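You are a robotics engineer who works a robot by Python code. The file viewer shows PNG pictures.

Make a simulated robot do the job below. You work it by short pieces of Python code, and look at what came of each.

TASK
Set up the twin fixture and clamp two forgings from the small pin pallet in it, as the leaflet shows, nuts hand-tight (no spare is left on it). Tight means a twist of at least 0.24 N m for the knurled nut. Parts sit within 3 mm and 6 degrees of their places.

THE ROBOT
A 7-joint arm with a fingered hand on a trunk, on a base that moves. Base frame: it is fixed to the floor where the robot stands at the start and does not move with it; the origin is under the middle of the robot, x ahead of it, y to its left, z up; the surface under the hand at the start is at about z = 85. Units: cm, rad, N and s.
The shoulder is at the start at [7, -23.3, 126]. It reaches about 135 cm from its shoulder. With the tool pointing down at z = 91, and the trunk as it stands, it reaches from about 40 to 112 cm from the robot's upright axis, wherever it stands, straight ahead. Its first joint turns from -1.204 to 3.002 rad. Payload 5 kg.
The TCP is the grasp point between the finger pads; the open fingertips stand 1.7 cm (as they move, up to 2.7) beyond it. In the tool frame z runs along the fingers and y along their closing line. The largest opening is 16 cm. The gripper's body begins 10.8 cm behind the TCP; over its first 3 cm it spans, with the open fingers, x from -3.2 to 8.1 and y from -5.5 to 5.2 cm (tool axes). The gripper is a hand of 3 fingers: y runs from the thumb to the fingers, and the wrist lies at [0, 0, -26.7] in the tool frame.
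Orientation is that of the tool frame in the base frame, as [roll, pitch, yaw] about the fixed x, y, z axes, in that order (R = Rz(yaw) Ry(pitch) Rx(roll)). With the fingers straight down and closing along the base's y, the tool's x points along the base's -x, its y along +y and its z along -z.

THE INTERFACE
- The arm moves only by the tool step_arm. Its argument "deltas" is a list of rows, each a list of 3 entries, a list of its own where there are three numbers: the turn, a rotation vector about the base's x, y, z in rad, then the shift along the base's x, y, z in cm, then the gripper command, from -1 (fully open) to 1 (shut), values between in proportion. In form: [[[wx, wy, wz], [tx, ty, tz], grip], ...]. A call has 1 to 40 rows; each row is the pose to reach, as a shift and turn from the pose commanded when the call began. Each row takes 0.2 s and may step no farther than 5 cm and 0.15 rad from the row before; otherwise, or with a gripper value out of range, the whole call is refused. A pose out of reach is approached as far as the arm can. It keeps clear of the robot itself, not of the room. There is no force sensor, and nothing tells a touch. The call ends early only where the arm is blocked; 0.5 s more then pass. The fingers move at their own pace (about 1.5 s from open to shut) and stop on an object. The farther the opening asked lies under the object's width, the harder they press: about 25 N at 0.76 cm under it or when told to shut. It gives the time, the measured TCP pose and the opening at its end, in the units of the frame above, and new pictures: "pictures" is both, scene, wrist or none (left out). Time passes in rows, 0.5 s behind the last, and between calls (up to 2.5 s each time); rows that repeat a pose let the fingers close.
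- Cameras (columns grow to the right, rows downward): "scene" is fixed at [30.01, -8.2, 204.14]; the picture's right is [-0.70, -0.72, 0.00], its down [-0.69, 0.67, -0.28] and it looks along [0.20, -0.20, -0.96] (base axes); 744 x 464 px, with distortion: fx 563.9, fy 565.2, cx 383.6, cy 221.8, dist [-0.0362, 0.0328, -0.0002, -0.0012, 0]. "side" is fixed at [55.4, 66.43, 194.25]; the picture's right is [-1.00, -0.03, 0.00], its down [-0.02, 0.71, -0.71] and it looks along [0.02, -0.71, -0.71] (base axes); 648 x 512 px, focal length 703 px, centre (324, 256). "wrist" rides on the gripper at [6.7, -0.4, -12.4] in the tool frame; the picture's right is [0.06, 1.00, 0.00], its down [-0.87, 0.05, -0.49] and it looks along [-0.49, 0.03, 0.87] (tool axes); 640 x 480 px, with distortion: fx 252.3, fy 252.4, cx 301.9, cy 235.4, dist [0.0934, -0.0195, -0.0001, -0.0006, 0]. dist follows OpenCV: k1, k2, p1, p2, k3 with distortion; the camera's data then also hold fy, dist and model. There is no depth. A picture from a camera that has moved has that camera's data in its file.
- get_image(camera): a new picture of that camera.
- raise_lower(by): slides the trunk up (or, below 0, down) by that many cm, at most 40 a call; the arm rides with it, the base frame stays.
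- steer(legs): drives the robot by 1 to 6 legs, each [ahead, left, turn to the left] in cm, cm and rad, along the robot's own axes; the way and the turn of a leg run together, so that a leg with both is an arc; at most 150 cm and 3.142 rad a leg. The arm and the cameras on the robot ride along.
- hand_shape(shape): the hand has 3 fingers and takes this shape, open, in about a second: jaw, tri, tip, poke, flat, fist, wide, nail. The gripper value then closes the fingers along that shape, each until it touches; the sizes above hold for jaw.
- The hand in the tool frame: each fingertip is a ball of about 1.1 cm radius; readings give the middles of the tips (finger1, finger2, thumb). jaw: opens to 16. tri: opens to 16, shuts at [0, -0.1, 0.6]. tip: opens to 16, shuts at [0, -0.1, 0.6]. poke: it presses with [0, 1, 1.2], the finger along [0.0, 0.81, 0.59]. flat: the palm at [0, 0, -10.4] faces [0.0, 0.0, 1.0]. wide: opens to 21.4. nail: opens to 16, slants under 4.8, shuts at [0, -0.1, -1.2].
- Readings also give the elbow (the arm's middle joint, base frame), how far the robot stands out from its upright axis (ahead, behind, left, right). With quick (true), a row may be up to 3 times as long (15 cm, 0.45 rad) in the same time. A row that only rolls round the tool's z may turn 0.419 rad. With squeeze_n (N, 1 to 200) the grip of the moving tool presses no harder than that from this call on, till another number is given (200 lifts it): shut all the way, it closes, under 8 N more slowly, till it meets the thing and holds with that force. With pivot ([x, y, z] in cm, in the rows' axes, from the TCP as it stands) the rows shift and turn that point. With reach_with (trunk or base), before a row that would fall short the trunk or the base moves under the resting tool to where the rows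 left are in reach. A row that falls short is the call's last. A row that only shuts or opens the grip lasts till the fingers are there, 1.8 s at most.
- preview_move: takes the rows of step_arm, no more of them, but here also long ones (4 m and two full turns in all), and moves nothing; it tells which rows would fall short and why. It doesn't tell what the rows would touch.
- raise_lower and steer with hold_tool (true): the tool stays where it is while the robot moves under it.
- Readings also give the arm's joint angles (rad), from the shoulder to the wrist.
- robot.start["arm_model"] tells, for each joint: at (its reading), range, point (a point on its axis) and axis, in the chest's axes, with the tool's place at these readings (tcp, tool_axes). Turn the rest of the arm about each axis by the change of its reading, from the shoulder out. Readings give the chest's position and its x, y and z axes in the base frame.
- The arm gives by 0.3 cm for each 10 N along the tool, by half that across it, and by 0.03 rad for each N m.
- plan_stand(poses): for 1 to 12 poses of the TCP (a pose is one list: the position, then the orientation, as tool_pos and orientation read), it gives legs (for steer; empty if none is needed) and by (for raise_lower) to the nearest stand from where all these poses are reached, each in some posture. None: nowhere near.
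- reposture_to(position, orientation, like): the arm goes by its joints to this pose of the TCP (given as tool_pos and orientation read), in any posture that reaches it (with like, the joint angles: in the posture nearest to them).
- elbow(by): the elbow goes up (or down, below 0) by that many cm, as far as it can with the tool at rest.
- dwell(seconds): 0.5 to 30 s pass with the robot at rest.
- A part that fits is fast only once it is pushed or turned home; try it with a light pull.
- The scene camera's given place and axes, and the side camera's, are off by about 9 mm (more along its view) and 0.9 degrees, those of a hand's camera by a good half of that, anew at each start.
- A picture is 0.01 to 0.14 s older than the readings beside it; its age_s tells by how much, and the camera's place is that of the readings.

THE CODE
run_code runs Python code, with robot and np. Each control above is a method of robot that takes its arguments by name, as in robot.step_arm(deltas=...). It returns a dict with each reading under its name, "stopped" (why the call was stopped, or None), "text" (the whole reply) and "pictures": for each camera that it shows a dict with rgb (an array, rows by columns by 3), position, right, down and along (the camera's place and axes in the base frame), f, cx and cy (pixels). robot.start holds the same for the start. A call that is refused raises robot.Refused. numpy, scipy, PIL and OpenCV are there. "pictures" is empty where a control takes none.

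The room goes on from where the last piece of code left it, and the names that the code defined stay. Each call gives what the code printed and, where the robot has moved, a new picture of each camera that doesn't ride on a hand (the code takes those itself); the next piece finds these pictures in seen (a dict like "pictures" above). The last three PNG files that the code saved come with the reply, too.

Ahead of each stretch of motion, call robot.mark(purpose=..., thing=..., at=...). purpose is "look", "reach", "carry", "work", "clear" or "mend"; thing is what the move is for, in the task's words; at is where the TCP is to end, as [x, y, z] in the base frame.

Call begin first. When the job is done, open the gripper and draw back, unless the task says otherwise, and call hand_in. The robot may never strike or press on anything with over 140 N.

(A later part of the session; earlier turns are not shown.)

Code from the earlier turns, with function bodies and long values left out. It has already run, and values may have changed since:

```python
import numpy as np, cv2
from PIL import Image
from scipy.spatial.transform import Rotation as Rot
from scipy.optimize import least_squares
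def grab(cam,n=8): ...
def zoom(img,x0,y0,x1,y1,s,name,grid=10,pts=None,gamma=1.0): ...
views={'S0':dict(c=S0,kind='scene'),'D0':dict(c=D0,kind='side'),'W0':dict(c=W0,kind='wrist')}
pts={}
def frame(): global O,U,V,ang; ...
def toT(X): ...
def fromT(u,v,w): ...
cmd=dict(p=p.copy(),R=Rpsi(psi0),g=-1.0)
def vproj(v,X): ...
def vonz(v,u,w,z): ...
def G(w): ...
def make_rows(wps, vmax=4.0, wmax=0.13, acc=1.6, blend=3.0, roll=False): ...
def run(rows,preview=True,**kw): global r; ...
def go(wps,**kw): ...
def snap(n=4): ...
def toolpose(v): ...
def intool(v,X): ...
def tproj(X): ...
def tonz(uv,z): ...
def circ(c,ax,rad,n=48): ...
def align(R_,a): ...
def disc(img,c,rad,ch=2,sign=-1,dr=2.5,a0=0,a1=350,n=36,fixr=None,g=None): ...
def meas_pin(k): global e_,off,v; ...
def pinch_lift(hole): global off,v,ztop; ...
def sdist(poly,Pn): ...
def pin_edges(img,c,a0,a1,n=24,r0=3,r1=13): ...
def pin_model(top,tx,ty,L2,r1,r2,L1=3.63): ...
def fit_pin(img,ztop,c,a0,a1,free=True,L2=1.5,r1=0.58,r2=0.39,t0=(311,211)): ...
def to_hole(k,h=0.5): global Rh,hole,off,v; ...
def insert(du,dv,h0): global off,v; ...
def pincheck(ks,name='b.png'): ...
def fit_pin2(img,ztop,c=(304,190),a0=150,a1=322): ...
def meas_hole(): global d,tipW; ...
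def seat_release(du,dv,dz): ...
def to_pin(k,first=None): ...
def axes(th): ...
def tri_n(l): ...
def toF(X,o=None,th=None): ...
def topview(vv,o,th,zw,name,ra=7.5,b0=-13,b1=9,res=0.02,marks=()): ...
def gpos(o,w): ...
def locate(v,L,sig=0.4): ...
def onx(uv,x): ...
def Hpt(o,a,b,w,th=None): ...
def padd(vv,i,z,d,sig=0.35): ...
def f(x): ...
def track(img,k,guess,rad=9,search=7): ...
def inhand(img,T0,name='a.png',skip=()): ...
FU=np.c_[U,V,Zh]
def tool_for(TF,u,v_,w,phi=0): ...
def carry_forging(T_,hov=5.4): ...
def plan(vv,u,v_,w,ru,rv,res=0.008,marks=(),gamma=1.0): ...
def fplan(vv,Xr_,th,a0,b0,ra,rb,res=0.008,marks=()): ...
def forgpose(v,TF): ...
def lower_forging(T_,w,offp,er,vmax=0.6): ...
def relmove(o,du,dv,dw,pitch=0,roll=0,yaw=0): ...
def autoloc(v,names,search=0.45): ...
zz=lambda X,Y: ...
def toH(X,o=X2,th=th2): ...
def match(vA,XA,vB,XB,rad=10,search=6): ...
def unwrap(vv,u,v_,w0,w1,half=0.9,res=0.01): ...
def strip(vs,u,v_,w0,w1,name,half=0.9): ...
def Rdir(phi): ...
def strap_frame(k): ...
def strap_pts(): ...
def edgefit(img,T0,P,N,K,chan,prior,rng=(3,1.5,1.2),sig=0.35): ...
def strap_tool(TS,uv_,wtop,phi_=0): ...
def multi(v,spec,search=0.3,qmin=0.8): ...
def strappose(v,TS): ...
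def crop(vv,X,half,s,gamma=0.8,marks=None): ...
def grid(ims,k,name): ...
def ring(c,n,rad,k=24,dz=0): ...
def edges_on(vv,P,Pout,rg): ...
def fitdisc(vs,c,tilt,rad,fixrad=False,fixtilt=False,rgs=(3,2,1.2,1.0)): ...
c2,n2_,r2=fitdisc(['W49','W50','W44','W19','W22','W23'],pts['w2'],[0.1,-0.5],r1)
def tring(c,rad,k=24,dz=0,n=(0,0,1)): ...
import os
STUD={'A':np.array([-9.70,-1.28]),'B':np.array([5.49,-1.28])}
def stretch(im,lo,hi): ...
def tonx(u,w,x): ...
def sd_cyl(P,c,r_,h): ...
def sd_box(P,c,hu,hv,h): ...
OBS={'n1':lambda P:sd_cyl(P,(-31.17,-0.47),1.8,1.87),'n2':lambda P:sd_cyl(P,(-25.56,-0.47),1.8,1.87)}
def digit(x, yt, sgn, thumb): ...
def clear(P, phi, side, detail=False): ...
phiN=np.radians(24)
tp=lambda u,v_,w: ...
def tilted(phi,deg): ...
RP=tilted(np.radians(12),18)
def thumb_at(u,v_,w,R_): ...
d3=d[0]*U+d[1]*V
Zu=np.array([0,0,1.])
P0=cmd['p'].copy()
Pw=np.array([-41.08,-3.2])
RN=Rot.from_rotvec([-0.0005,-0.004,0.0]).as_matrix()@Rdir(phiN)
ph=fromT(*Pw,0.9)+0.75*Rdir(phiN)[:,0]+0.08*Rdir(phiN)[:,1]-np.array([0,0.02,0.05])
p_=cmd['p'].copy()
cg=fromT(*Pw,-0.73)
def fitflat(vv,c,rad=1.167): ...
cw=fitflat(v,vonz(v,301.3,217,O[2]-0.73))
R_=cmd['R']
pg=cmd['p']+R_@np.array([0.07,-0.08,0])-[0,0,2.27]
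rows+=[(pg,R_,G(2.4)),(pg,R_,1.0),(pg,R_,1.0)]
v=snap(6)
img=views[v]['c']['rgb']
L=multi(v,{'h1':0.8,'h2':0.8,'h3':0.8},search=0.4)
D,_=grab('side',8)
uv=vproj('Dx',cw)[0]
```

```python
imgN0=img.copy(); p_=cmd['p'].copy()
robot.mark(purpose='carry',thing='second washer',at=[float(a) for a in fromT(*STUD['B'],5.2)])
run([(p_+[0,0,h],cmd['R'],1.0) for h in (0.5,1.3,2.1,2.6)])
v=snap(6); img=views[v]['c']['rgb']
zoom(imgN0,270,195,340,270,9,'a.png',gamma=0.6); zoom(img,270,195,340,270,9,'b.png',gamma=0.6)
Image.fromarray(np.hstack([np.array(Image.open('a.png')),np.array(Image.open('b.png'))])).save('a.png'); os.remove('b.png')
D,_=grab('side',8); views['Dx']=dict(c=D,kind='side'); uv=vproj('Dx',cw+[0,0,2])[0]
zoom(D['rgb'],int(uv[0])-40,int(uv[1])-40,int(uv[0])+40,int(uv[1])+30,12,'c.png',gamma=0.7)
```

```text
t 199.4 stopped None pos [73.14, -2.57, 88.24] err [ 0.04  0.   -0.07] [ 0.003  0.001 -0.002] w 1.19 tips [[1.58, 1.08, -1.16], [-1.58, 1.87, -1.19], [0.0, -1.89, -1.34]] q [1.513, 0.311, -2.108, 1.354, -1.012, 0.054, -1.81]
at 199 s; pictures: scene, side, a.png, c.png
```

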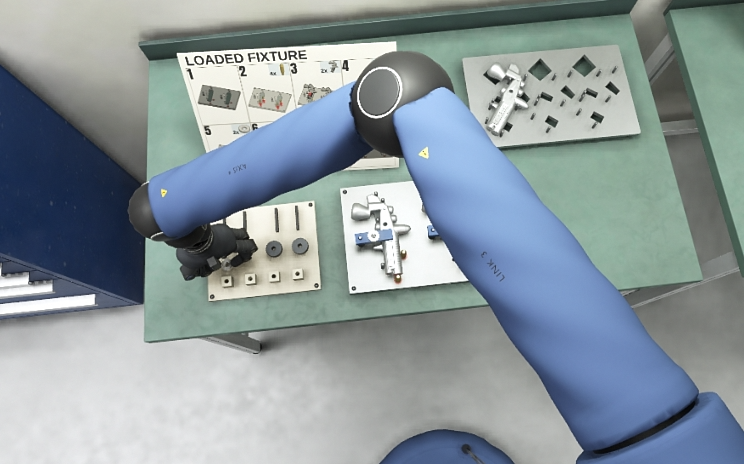

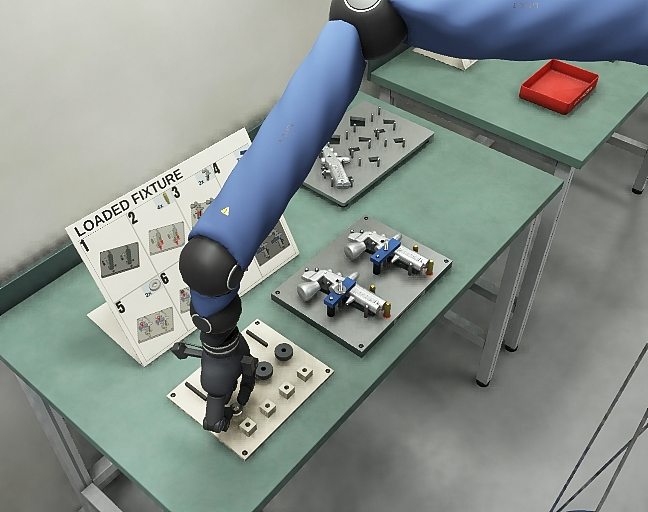

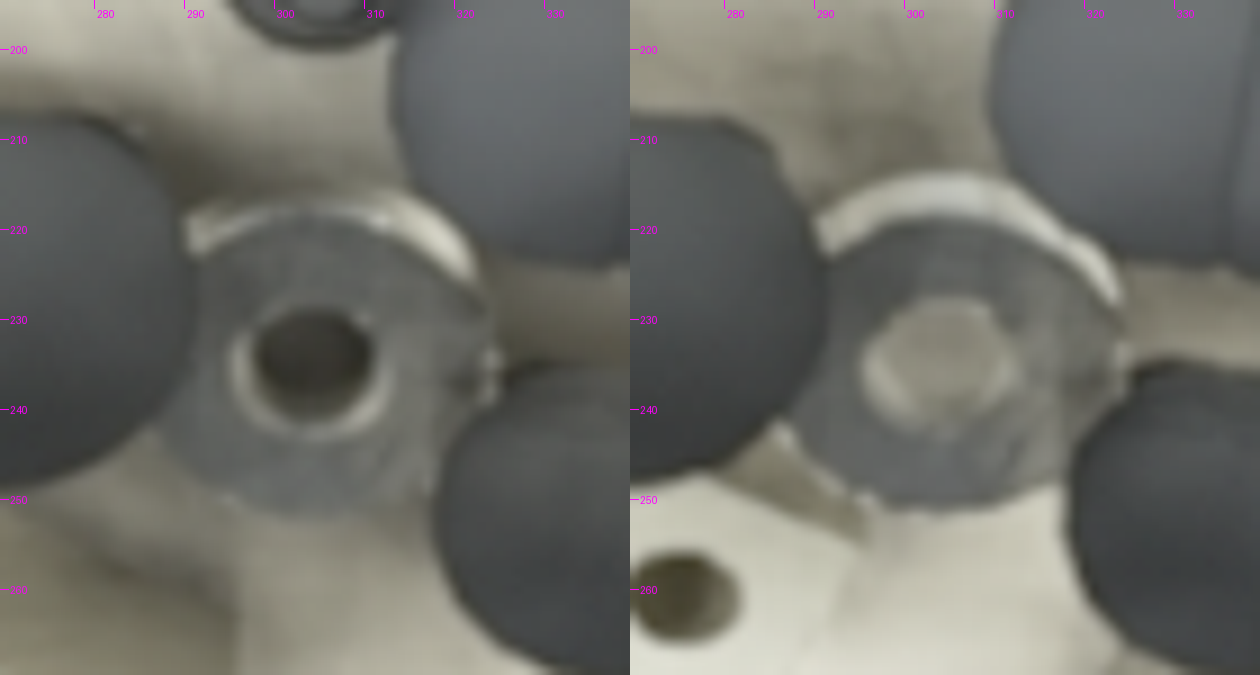

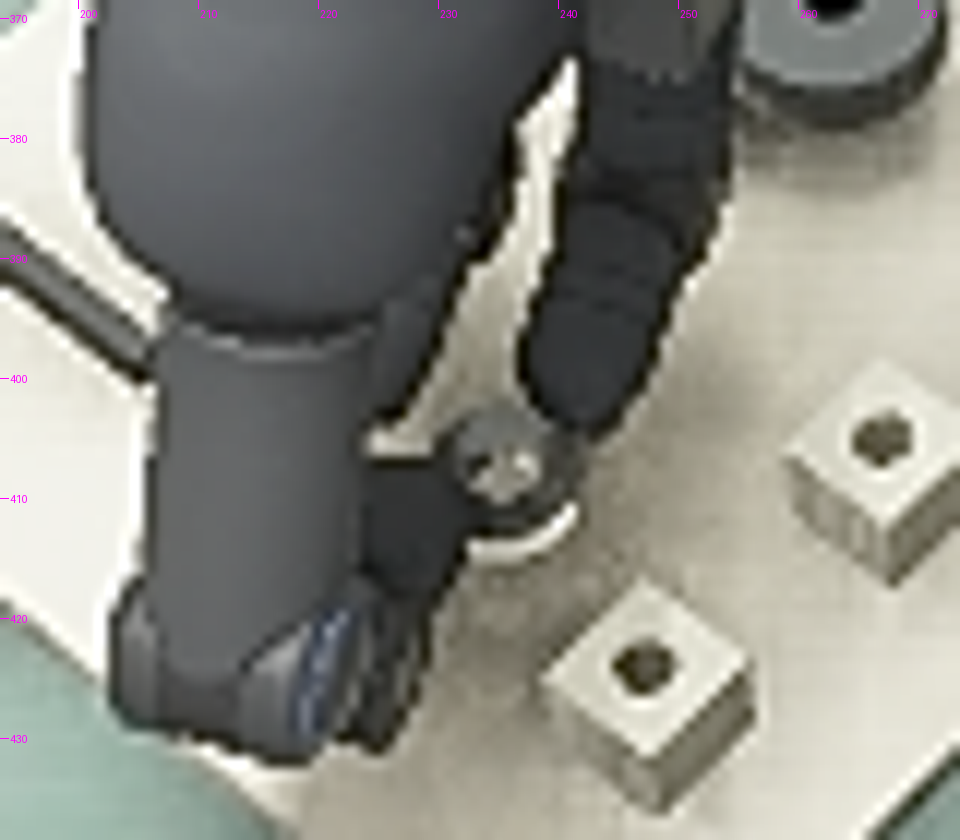

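```python
TW=tonz((304.0,235.0),-0.57)[0]; print(TW)
Rt=Rot.from_rotvec(Rdir(phiN)[:,1]*0).as_matrix()@Rdir(phiN)
# washer normal (up) in tool frame leans away from the camera by ~4.5 deg: level it with the hand
nT=np.array([-np.sin(np.radians(4.5)),0,-np.cos(np.radians(4.5))]); nW_=Rt@nT; ax=np.cross(nW_,Zu); Rt=Rot.from_rotvec(ax*0.8).as_matrix()@Rt
ph=fromT(*STUD['B'],8.05)-Rt@TW-np.array([0.05,0.0,0.07]); Rc=Rot.from_rotvec([0.0,-0.005,0]).as_matrix()@Rt
p_=cmd['p'].copy()
go([(np.r_[(p_+0.1*(ph-p_))[:2],O[2]+6.0],cmd['R'],1.0),(np.r_[(p_+0.4*(ph-p_))[:2],O[2]+9.4],Rc,1.0),(np.r_[ph[:2],O[2]+9.4],Rc,1.0),(ph,Rc,1.0)],vmax=3.8,acc=0.6,blend=2.0)
v=snap(6); img=views[v]['c']['rgb']
Image.fromarray(img).resize((1280,960),Image.BICUBIC).save('a.png')
zoom(img,255,175,365,275,11,'b.png',gamma=0.7,pts=np.vstack([tproj(tring(TW,1.167,16,n=-nT)),vproj(v,ring(fromT(*STUD['B'],7.17),Zu,0.3,8))]))
D,_=grab('side',8); views['Dx']=dict(c=D,kind='side'); uv=vproj('Dx',pts['SB'])[0]
zoom(D['rgb'],int(uv[0])-35,int(uv[1])-35,int(uv[0])+35,int(uv[1])+30,14,'c.png',gamma=0.7)
```

```text
[-0.83548008  0.04640428 -0.57      ]
t 203.8 stopped None pos [45.52, -40.31, 94.58] err [-0.02 -0.18  0.1 ] [-0.003  0.001  0.003] w 1.1 tips [[1.5, 1.11, -1.37], [-1.58, 1.87, -1.19], [0.07, -1.89, -1.27]] q [1.665, 1.155, -2.168, 2.007, -1.115, -0.129, -2.091]
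at 204 s; pictures: scene, side, a.png, b.png, c.png
```

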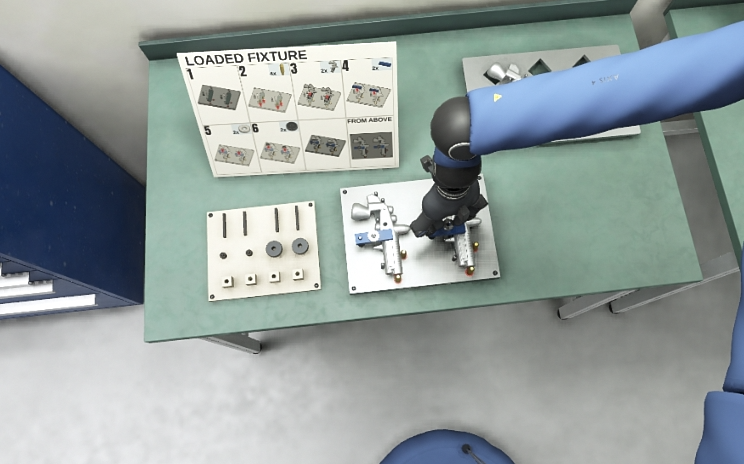

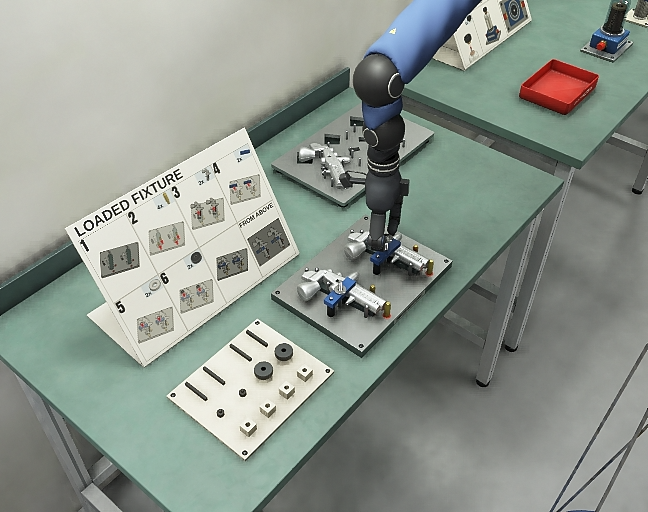

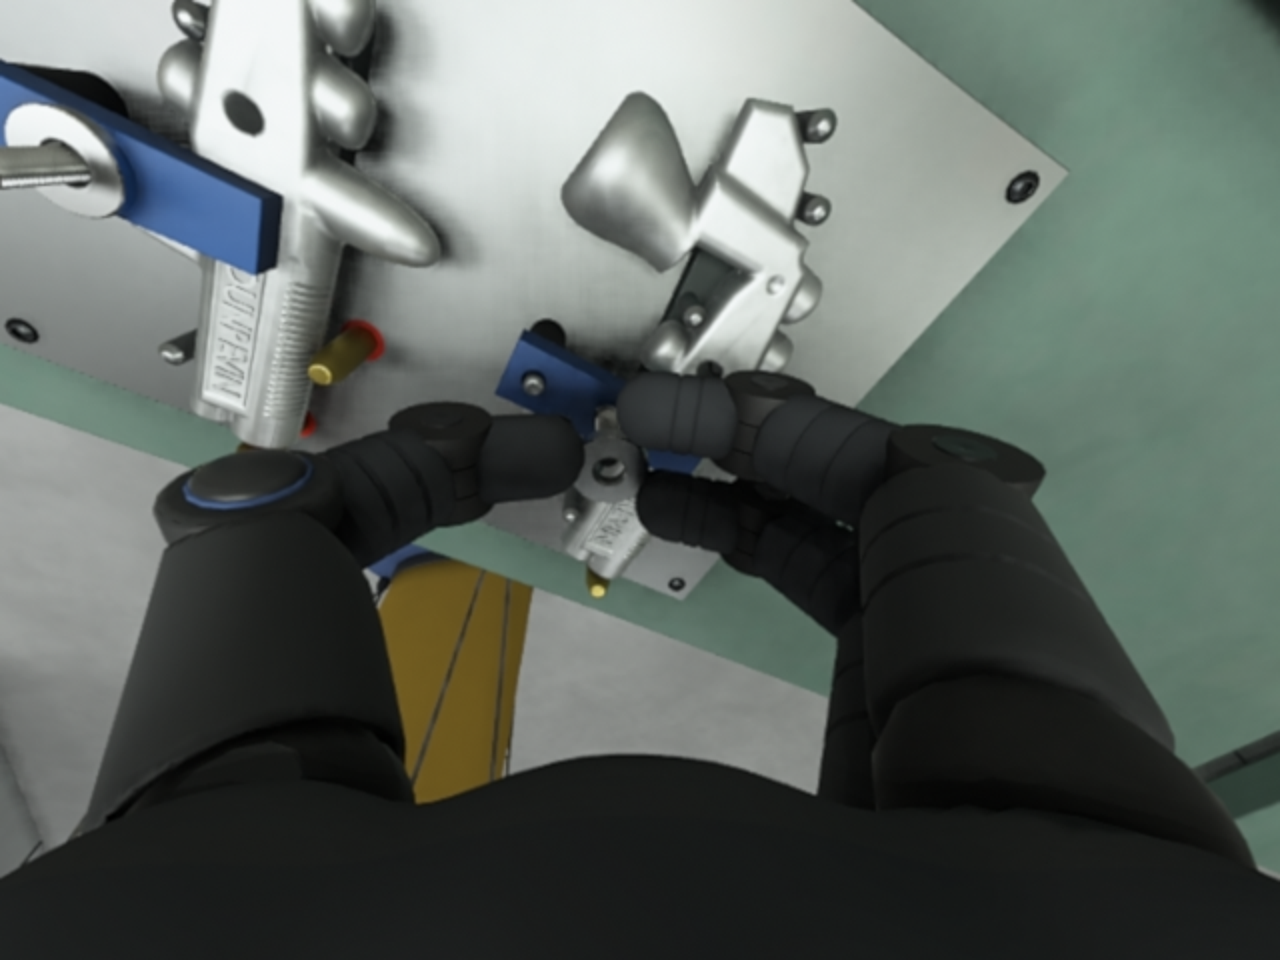

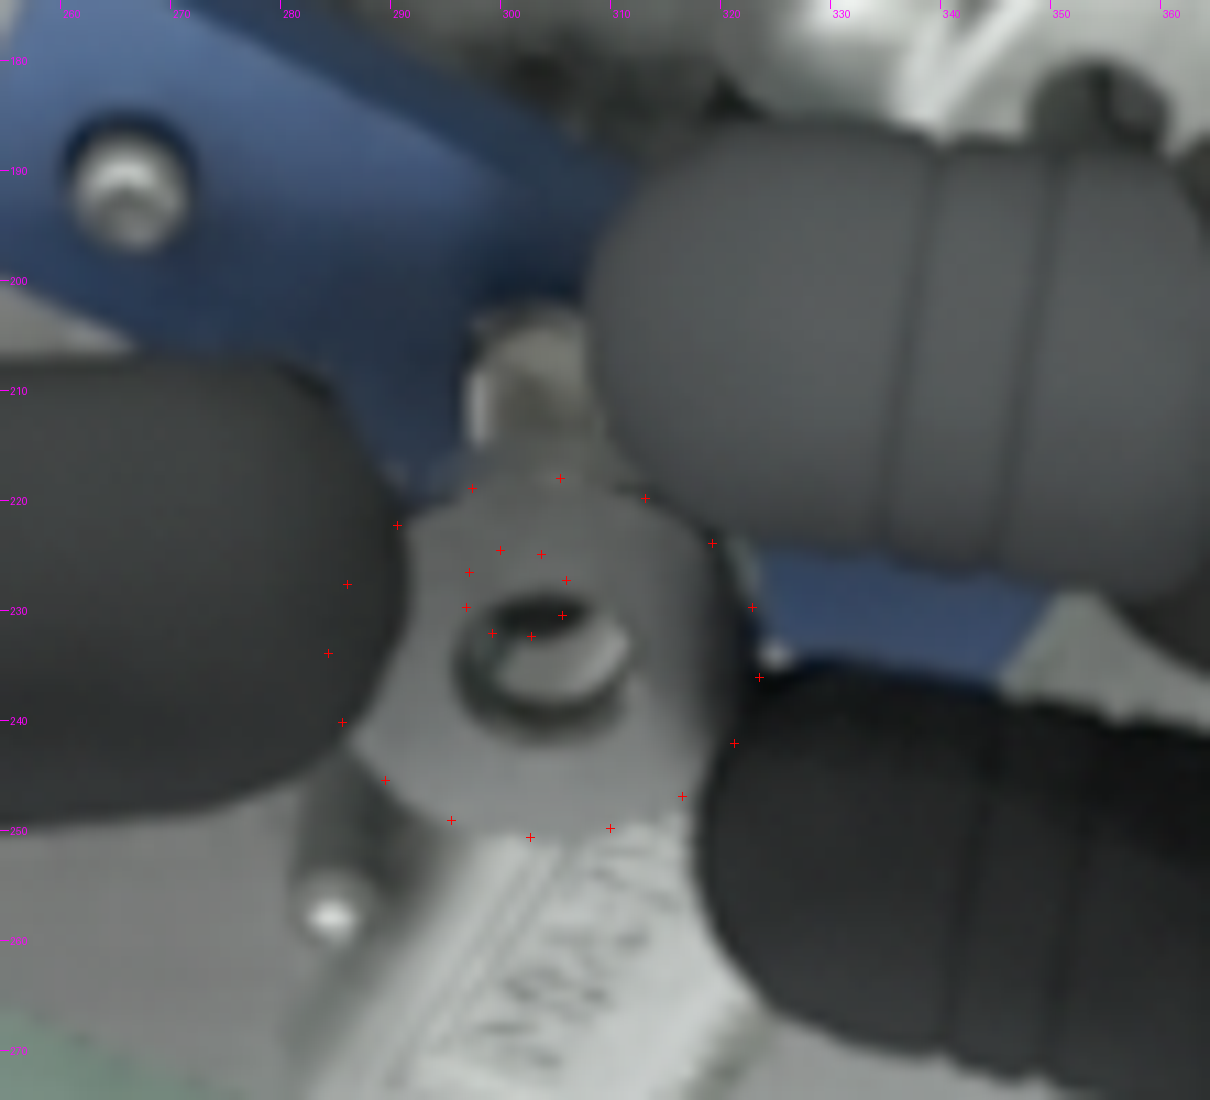

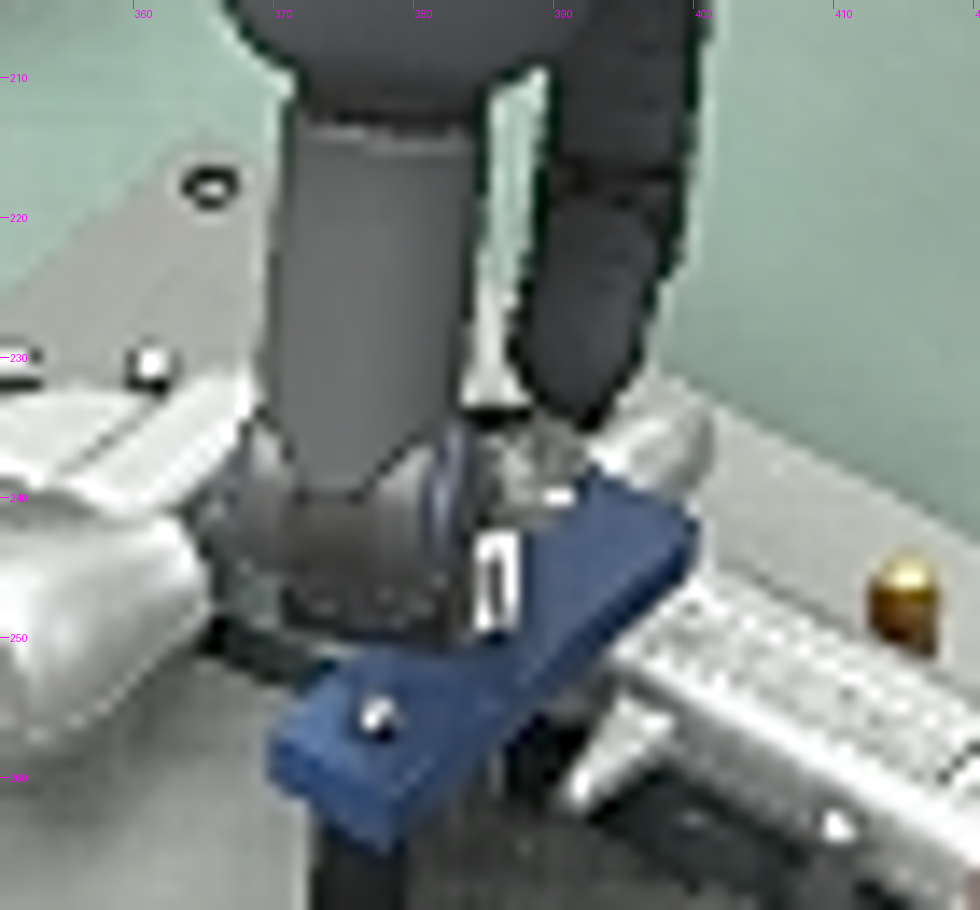

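```python
L=multi(v,{'F2':0.68,'F3':0.68,'F4':0.68,'PA1':0.4,'PB2':0.4},search=0.4); 
L=[l for l in L if any(np.allclose(l[0],pts[k]) for k in('F2','F3','F4'))]; off=locate(v,L,0.3)
p_,R_=toolpose(v); TW=tonz((304.0,235.2),-0.57)[0]; cW=p_+R_@TW; nn_=R_@nT
print('top',toT(cW).round(3),'bottom',toT(cW-0.45*nn_).round(3),'tilt',(FU.T@nn_).round(3))
zoom(img,280,195,330,255,18,'b.png',gamma=0.7,pts=np.vstack([tproj(tring(TW,0.47,12,n=-nT)),vproj(v,ring(fromT(*STUD['B'],7.17),Zu,0.3,12)),vproj(v,np.array([fromT(*STUD['B'],w)+s*R_[:,1]*0.38 for s in(-1,1) for w in (4.6,5.2,5.8)]))]))
```

```text
F2 0.93 [510.5  93.3] [ 4.4 -2.9]; F3 0.9 [338.  291.6] [ 1.5 -0.6]; F4 0.9 [ 10.9 164.9] [ 0.2 -1.3]; PA1 0.51 [159.8 186.2] [ 1.2 -2.4]; PB2 0.9 [298.5 295.4] [ 1.6 -0.5]; 
res [-0.1  0.   0.   0.   0.  -0. ] [ 0.002  0.002 -0.    -0.091  0.105 -0.098]
W68 tool [ 45.56 -40.16  94.51] minus cmd [ 0.02 -0.03  0.03] [0.0009 0.003  0.0021] minus reading [ 0.04  0.15 -0.07]
top [ 5.54  -1.294  8.009] bottom [ 5.536 -1.287  7.559] tilt [ 0.008 -0.015  1.   ]
at 204 s; pictures: b.png
```

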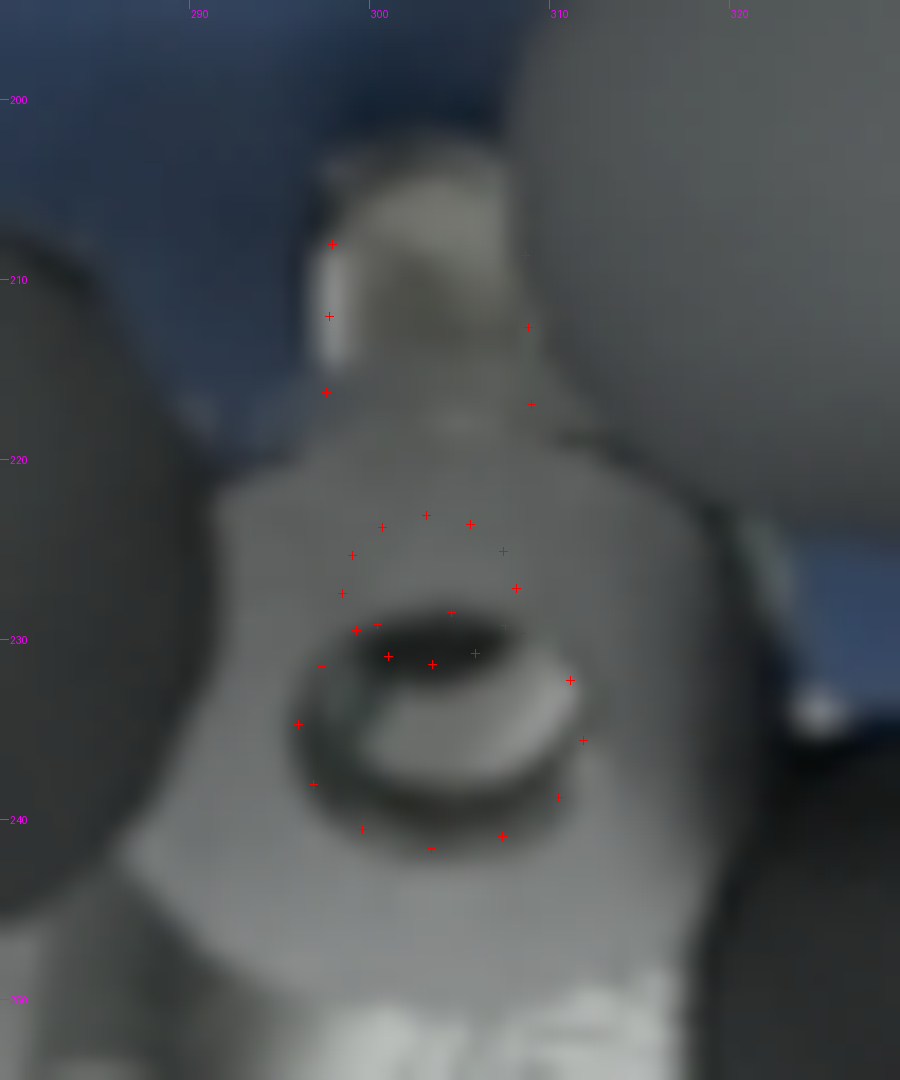

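```python
p_=cmd['p'].copy(); sh=-0.035*U-0.015*V
run([(p_+sh*s-[0,0,h],cmd['R'],1.0) for s,h in ((0.9,0.1),(1,0.25),(1,0.4),(1,0.55),(1,0.72),(1,0.92),(1,1.15))])
v=snap(4); img=views[v]['c']['rgb']
zoom(img,270,195,340,270,13,'b.png',gamma=0.7,pts=tproj(tring(TW,1.167,16,n=-nT)))
```

```text
t 205.5 stopped None pos [45.63, -40.12, 93.45] err [ 0.08 -0.03  0.12] [-0.001  0.     0.002] w 1.09 tips [[1.5, 1.11, -1.37], [-1.58, 1.87, -1.19], [0.07, -1.89, -1.27]] q [1.644, 1.148, -2.169, 1.995, -1.1, -0.136, -2.096]
at 206 s; pictures: scene, side, b.png
```

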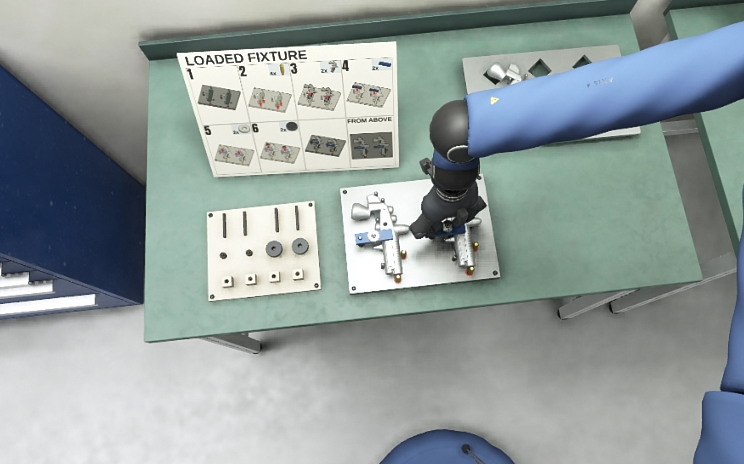

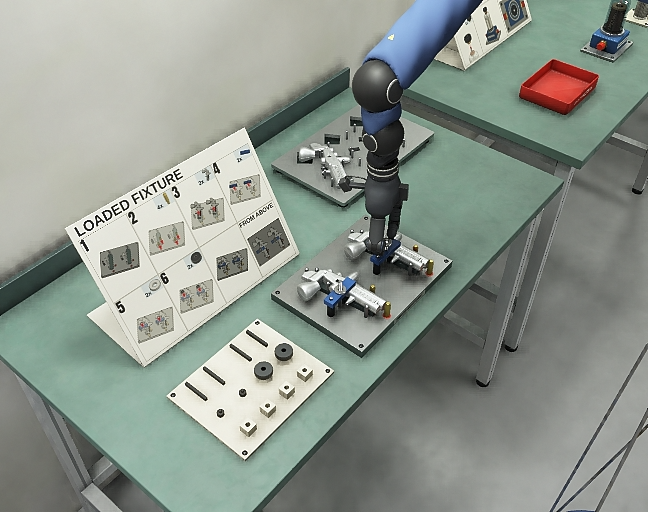

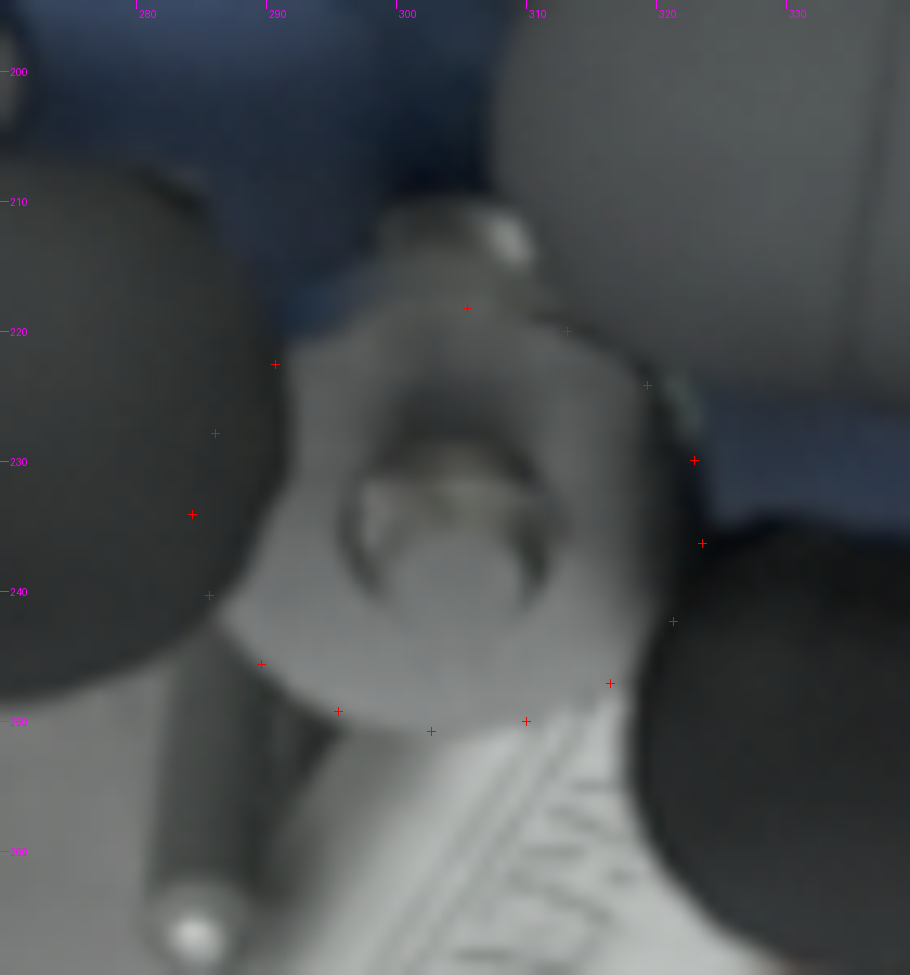

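```python
p_=cmd['p'].copy(); R_=cmd['R']
run([(p_-[0,0,h],R_,1.0) for h in (0.25,0.6,0.95,1.25,1.45)]+[(p_-[0,0,1.45],R_,G(2.8))],squeeze_n=5)
p_=cmd['p'].copy()
robot.mark(purpose='clear',thing='second washer',at=[float(a) for a in fromT(1.5,-1.0,11.2)])
go([(np.r_[p_[:2],O[2]+9.2],R_,G(2.8)),(fromT(1.5,-1.0,11.2),Rdir(np.radians(32)),G(3.6))],vmax=2.0,acc=0.7,blend=1.0,squeeze_n=200)
v=snap(6); img=views[v]['c']['rgb']
L=multi(v,{'F1':0.68,'F2':0.68,'F3':0.68,'F4':0.68},search=0.4); off=locate(v,L,0.3)
Image.fromarray(img).resize((1280,960),Image.BICUBIC).save('a.png')
D,_=grab('side',8); views['Dx']=dict(c=D,kind='side'); uv=vproj('Dx',fromT(-2,-1,4))[0]
zoom(D['rgb'],int(uv[0])-60,int(uv[1])-55,int(uv[0])+65,int(uv[1])+55,9,'c.png',gamma=0.8)
cn={}; 
for k,vs in (('n1',['W44','W45','W15','W19','W46','W54']),('n2',['W44','W45','W15','W8','W46','W54'])):
    cn[k],_,rn=fitdisc(vs,pts[k],[0,0],1.75,fixtilt=True,rgs=(2,1.2,1))
grid([crop(k,cn['n2'],36,5,marks=np.vstack([ring(cn['n2'],Zu,rn),ring(cn['n2'],Zu,rn,dz=-1.1),ring(cn['n2'],Zu,0.42,12)])) for k in ['W44','W45','W15','W54','W62','W47']],3,'b.png')
```

```text
t 207.7 stopped None pos [45.58, -40.21, 91.81] err [ 0.03 -0.12 -0.07] [-0.003 -0.     0.004] w 2.62 tips [[1.51, 2.38, -1.17], [-1.47, 2.53, -1.03], [-0.01, -2.58, -1.29]] q [1.555, 1.152, -2.093, 1.972, -1.105, -0.164, -2.115]
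t 209.6 stopped None pos [47.54, -36.97, 98.34] err [0.03 0.06 0.02] [0.004 0.001 0.003] w 3.49 tips [[1.4, 2.73, -1.12], [-1.43, 2.72, -1.23], [-0.02, -2.98, -1.32]] q [1.649, 1.14, -2.063, 2.063, -1.182, -0.168, -2.15]
F2 0.95 [502.2 145.4] [ 2.3 -1.5]; F3 0.94 [343.9 290.2] [ 1.  -0.7]; F4 0.94 [ 91.7 144. ] [ 0.9 -1.2]; 
res [-0.1  0.  -0.  -0.  -0.   0. ] [ 0.002  0.002  0.    -0.072  0.058 -0.024]
W70 tool [ 47.48 -36.99  98.39] minus cmd [-0.03  0.04  0.07] [0.0053 0.005  0.0023] minus reading [-0.06 -0.02  0.05]
disc [-31.184  -0.47    0.65   -0.      0.      1.711] tilt deg 0.0 sd [0.004 0.004 0.005 0.001 0.001 0.003]
disc [-25.591  -0.463   0.653   0.     -0.      1.712] tilt deg 0.0 sd [0.004 0.005 0.006 0.001 0.001 0.003]
at 210 s; pictures: scene, side, a.png, c.png, b.png
```

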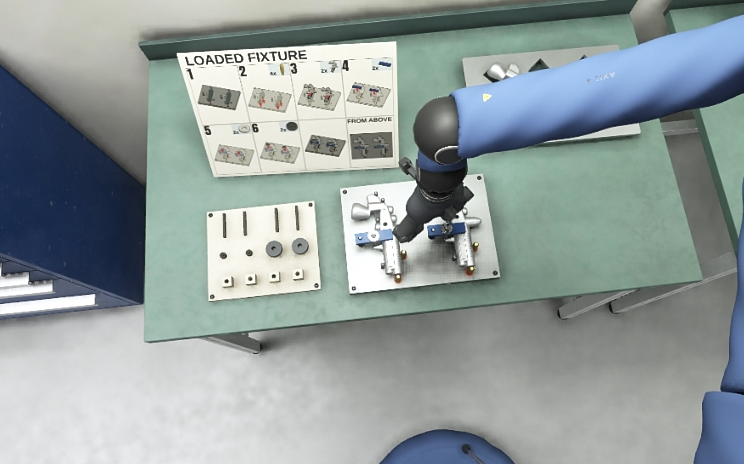

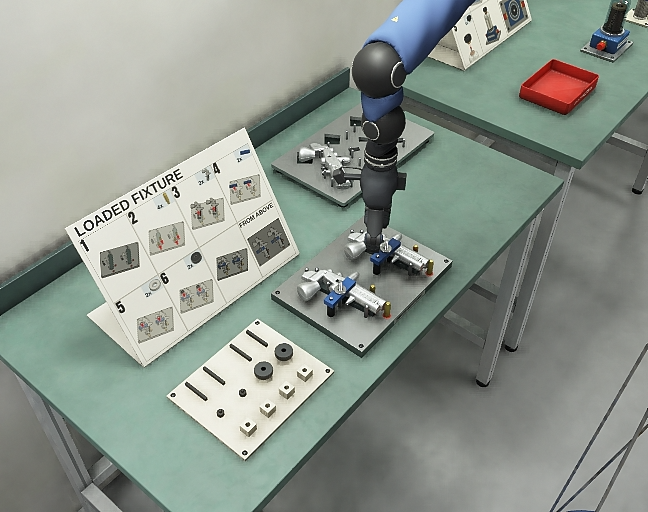

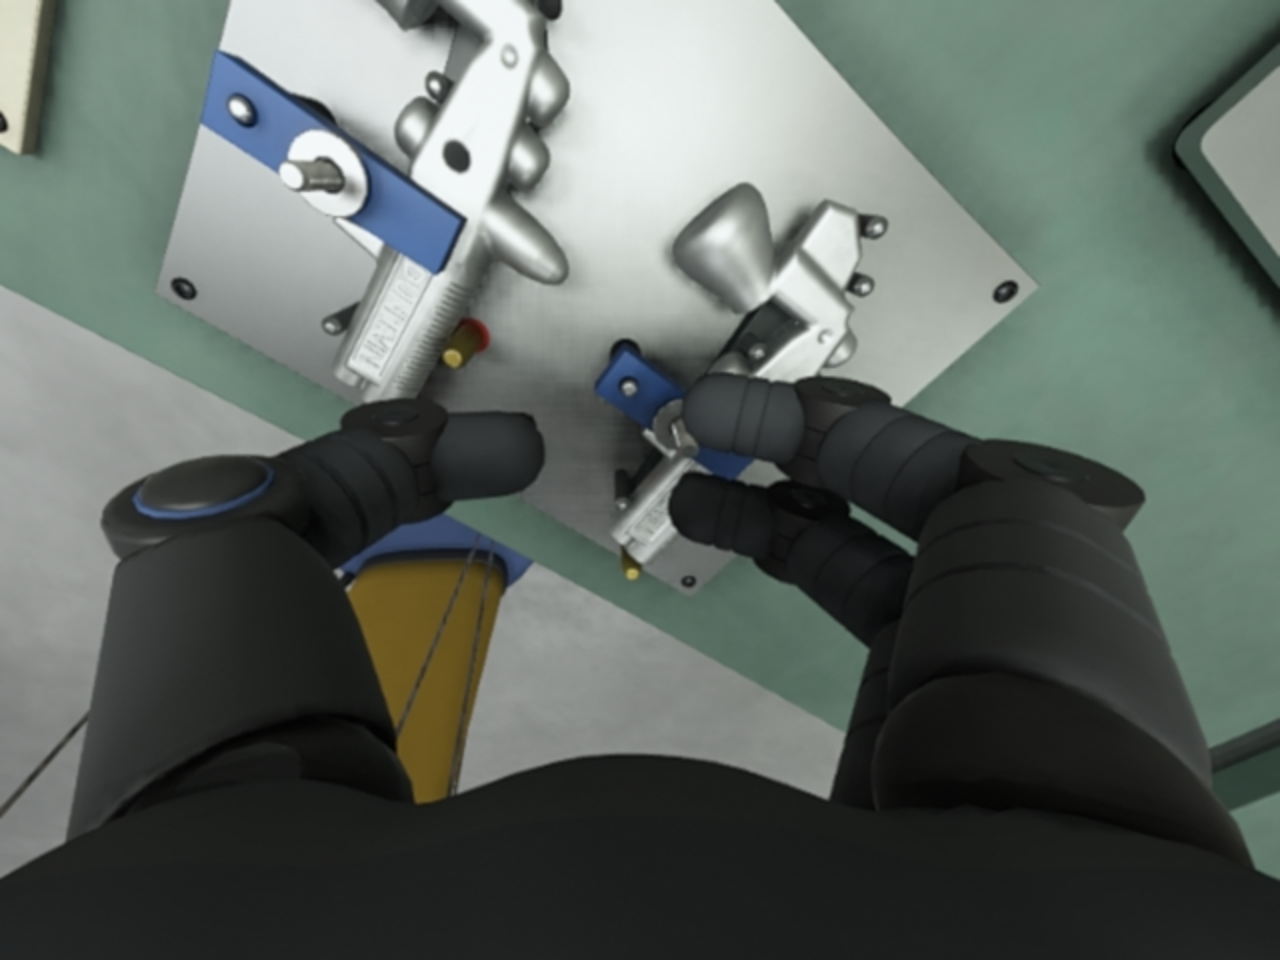

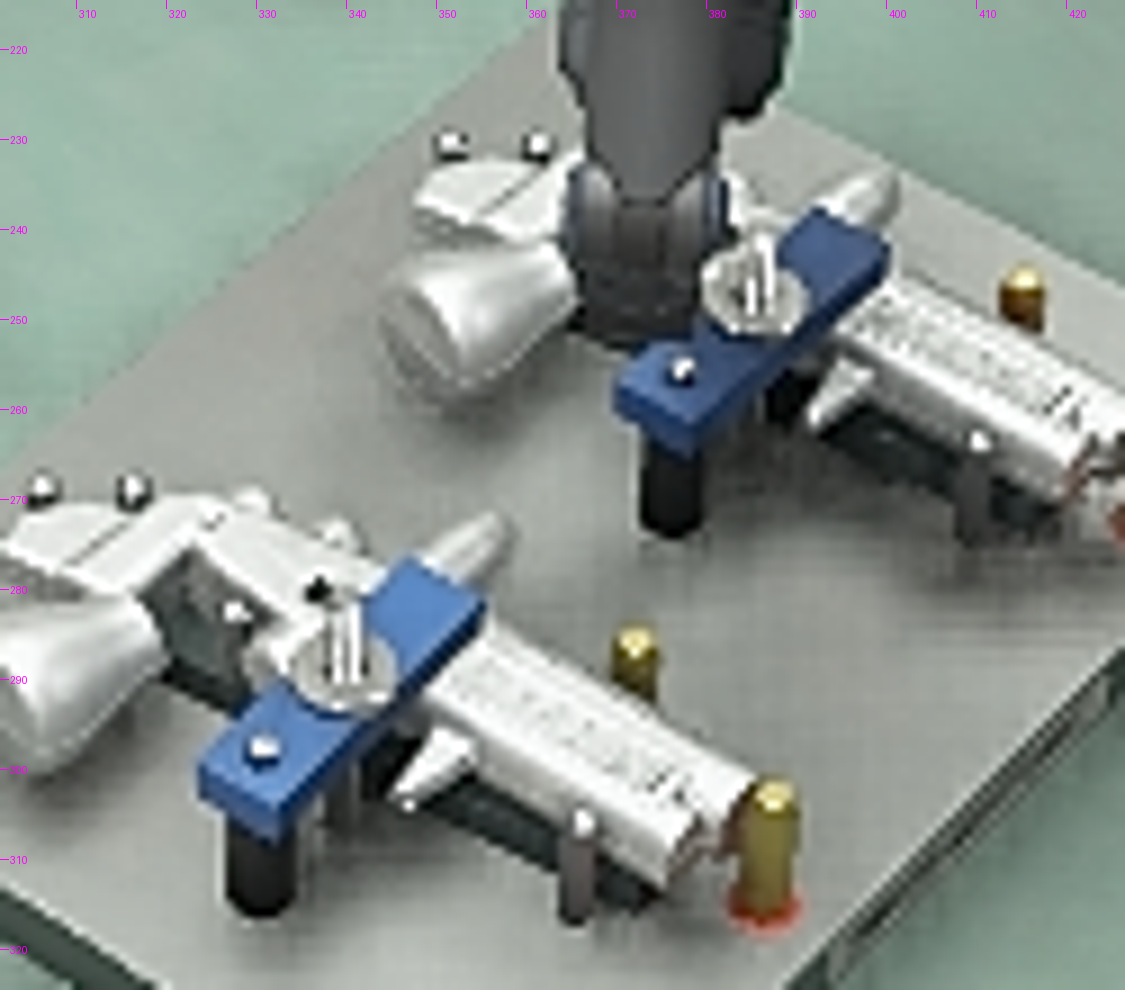

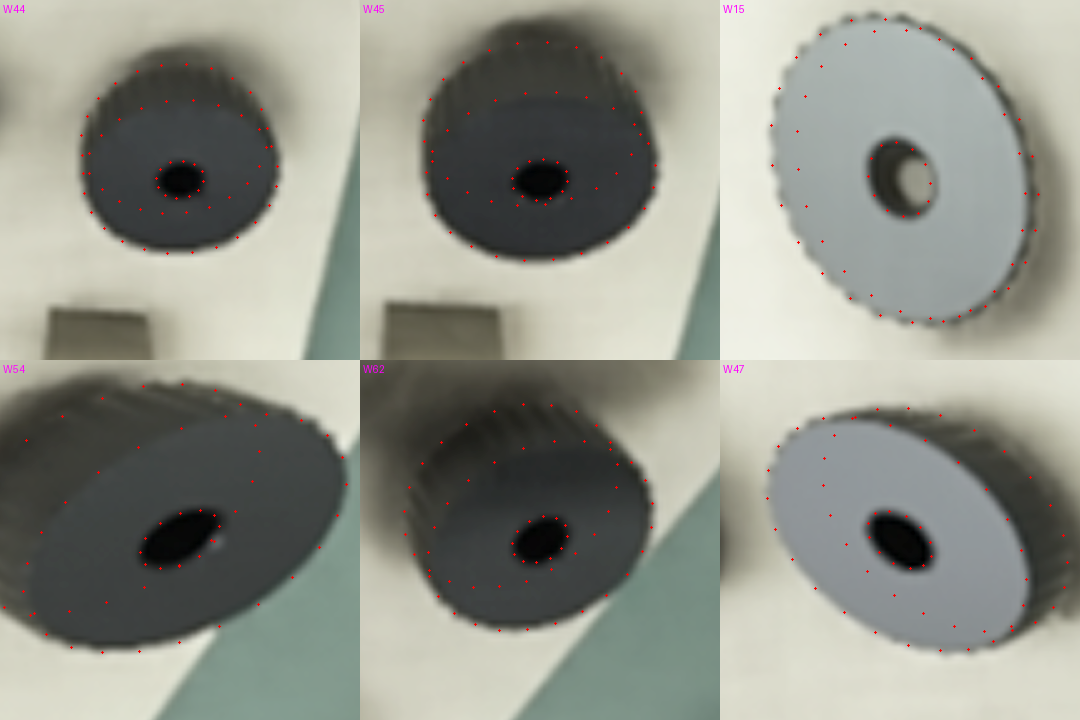

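```python
def jawclear(c,phi,yt,yf,h,skip,detail=False,dy=0.1):
    ey=np.array([np.cos(phi),np.sin(phi)]); ex=np.array([-np.sin(phi),np.cos(phi)]); T=np.array(c)-dy*ey
    S=[(0,-(yt+0.85*t),h+0.1+2.4*t,1.2) for t in np.linspace(0,1,5)]+[(dx,-(yt+0.7),h+0.1-1.25,0.08) for dx in(-.55,0,.55)]
    for x in(-1.5,1.5): S+=[(x,yf+1.9*t,h+2.0*t,1.07) for t in np.linspace(0,1,5)]+[(x+dx,yf+0.1,h-1.2,0.08) for dx in(-.5,0,.5)]
    S=np.array(S); Q=np.c_[T+S[:,:1]*ex+S[:,1:2]*ey,S[:,2]]
    return min(((f(Q)-S[:,3]).min().round(2),k) for k,f in OBS.items() if k not in skip)
for p in range(-30,120,6):
    print(p,jawclear(toT(cn['n2'])[:2],np.radians(p),3.25,3.15,1.42,('n2',)),jawclear(toT(cn['n1'])[:2],np.radians(p),3.25,3.15,1.42,('n1','n2')))
print([ (j.get('range')) for j in robot.start['arm_model']['joints']] if isinstance(robot.start['arm_model'],dict) and 'joints' in robot.start['arm_model'] else robot.start['arm_model'])
```

```text
-30 (np.float64(0.09), 'n1') (np.float64(0.82), 'h3')
-24 (np.float64(-0.22), 'n1') (np.float64(1.04), 'h3')
-18 (np.float64(-0.5), 'n1') (np.float64(0.92), 'st2')
-12 (np.float64(-0.71), 'n1') (np.float64(0.73), 'st2')
-6 (np.float64(-0.83), 'n1') (np.float64(0.61), 'st2')
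0 (np.float64(-0.87), 'n1') (np.float64(0.57), 'st2')
6 (np.float64(-0.83), 'n1') (np.float64(0.61), 'st2')
12 (np.float64(-0.71), 'n1') (np.float64(0.73), 'st2')
18 (np.float64(-0.51), 'n1') (np.float64(0.92), 'st2')
24 (np.float64(-0.23), 'n1') (np.float64(0.82), 'r2')
30 (np.float64(0.08), 'n1') (np.float64(0.49), 'r2')
36 (np.float64(0.43), 'n1') (np.float64(0.19), 'r2')
42 (np.float64(0.63), 'r3') (np.float64(-0.06), 'r2')
48 (np.float64(0.31), 'r3') (np.float64(-0.19), 'r2')
54 (np.float64(0.02), 'r3') (np.float64(-0.25), 'r2')
60 (np.float64(-0.2), 'r3') (np.float64(-0.26), 'r2')
66 (np.float64(-0.29), 'r3') (np.float64(-0.11), 'r2')
72 (np.float64(-0.26), 'r3') (np.float64(0.14), 'r2')
78 (np.float64(-0.2), 'r3') (np.float64(0.3), 'h2')
84 (np.float64(-0.01), 'r3') (np.float64(0.25), 'h2')
90 (np.float64(0.24), 'h3') (np.float64(0.11), 'r2')
96 (np.float64(0.27), 'h3') (np.float64(-0.11), 'r2')
102 (np.float64(0.22), 'r3') (np.float64(-0.21), 'r2')
108 (np.float64(-0.05), 'r3') (np.float64(-0.26), 'r2')
114 (np.float64(-0.24), 'r3') (np.float64(-0.23), 'r2')
{'at': [0.37647, 2.17503, -0.06091, 2.26439, -1.45822, 0.65345, 0.59446], 'range': [[-1.15192, 2.96706], [-0.40143, 2.56563], [-2.56563, 2.56563], [0.03491, 2.51327], [-1.46608, 1.46608], [-2.00713, 2.00713], [-3.00197, 3.00197]], 'point': [[6.84, -13.83, 0.14], [6.84, -22.62, 0.19], [3.31, -36.43, 9.16], [-1.36, -68.79, 31.32], [36.86, -50.08, 29.68], [40.08, -54.9, 22.26], [40.09, -54.96, 16.76]], 'axis': [[0.0, -1.0, 0.0056], [-0.9295, -0.002, -0.3687], [-0.2095, -0.82, 0.5327], [-0.2464, 0.5714, 0.7828], [0.4439, -0.6515, 0.6153], [0.8284, 0.5601, -0.0046], [0.0014, -0.0102, -0.9999]], 'slides': [False, False, False, False, False, False, False], 'tcp': [40.12, -55.18, -4.42], 'tool_axes': [[-1.0, -0.0001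, -0.0014], [-0.0001, 0.9999, -0.0102], [0.0014, -0.0102, -0.9999]]}
at 210 s; pictures: none, as the robot has not moved
```

```python
phiK=np.radians(42); Rk=Rdir(phiK); RK=Rot.from_rotvec([-0.003,-0.004,0.0]).as_matrix()@Rk
pg=cn['n2']-0.12*Rk[:,1]; pg[2]=O[2]+0.85; pg=pg-np.array([0.0,0.0,0.06])
robot.mark(purpose='reach',thing='knurled nut',at=[float(a) for a in pg])
r=robot.hand_shape(shape='tri'); cmd['g']=-1.0
go([(fromT(-21.5,-0.6,10.6),RK,G(5.2)),(pg+[0,0,4.0],RK,G(4.3)),(pg+[0,0,2.0],RK,G(4.3))],vmax=3.2,acc=0.8,blend=2.0)
v=snap(6); img=views[v]['c']['rgb']
L=multi(v,{'T2':0.68,'T3':0.68,'F1':0.68,'n1':0.65,'n2':0.65,'h2':0.8,'h3':0.8},search=0.35); off=locate(v,L,0.3)
print('nut in tool',intool(v,cn['n2']).round(2))
zoom(img,200,120,420,300,5.5,'b.png',gamma=0.7,pts=vproj(v,ring(cn['n2'],Zu,1.71,16)))
```

```text
t 214.1 stopped None pos [64.81, -16.18, 89.93] err [ 0.02 -0.13  0.02] [-0.001 -0.001 -0.002] w 4.18 tips [[1.53, 3.14, 0.49], [-1.5, 2.99, 0.57], [0.04, -3.28, 0.5]] q [1.51, 0.616, -2.019, 1.653, -1.093, -0.101, -2.175]
T2 0.97 [447.  120.8] [ 0.1 -0.3]; T3 0.95 [257.  280.6] [-0.1 -0.7]; F1 0.91 [543.5 194.3] [ 0.1 -0.7]; n1 0.53 [239.8 141.8] [-0.1 -0.5]; n2 0.62 [306.  207.6] [-0.6  1.4]; h2 0.99 [ 99.1 145.4] [-0.5 -1.8]; h3 0.99 [178.8 204.3] [-0.1 -1.3]; 
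res [ 0.1 -0.5 -0.1 -0.1 -0.1  0.2  0.1  0.2 -0.1  0.1] [ 0.    -0.001  0.002 -0.06   0.002  0.014]
W71 tool [ 64.83 -15.99  89.96] minus cmd [0.03 0.06 0.04] [-0.0014 -0.0008 -0.0008] minus reading [0.02 0.19 0.03]
nut in tool [-0.04  0.16  2.18]
at 214 s; pictures: scene, side, b.png
```

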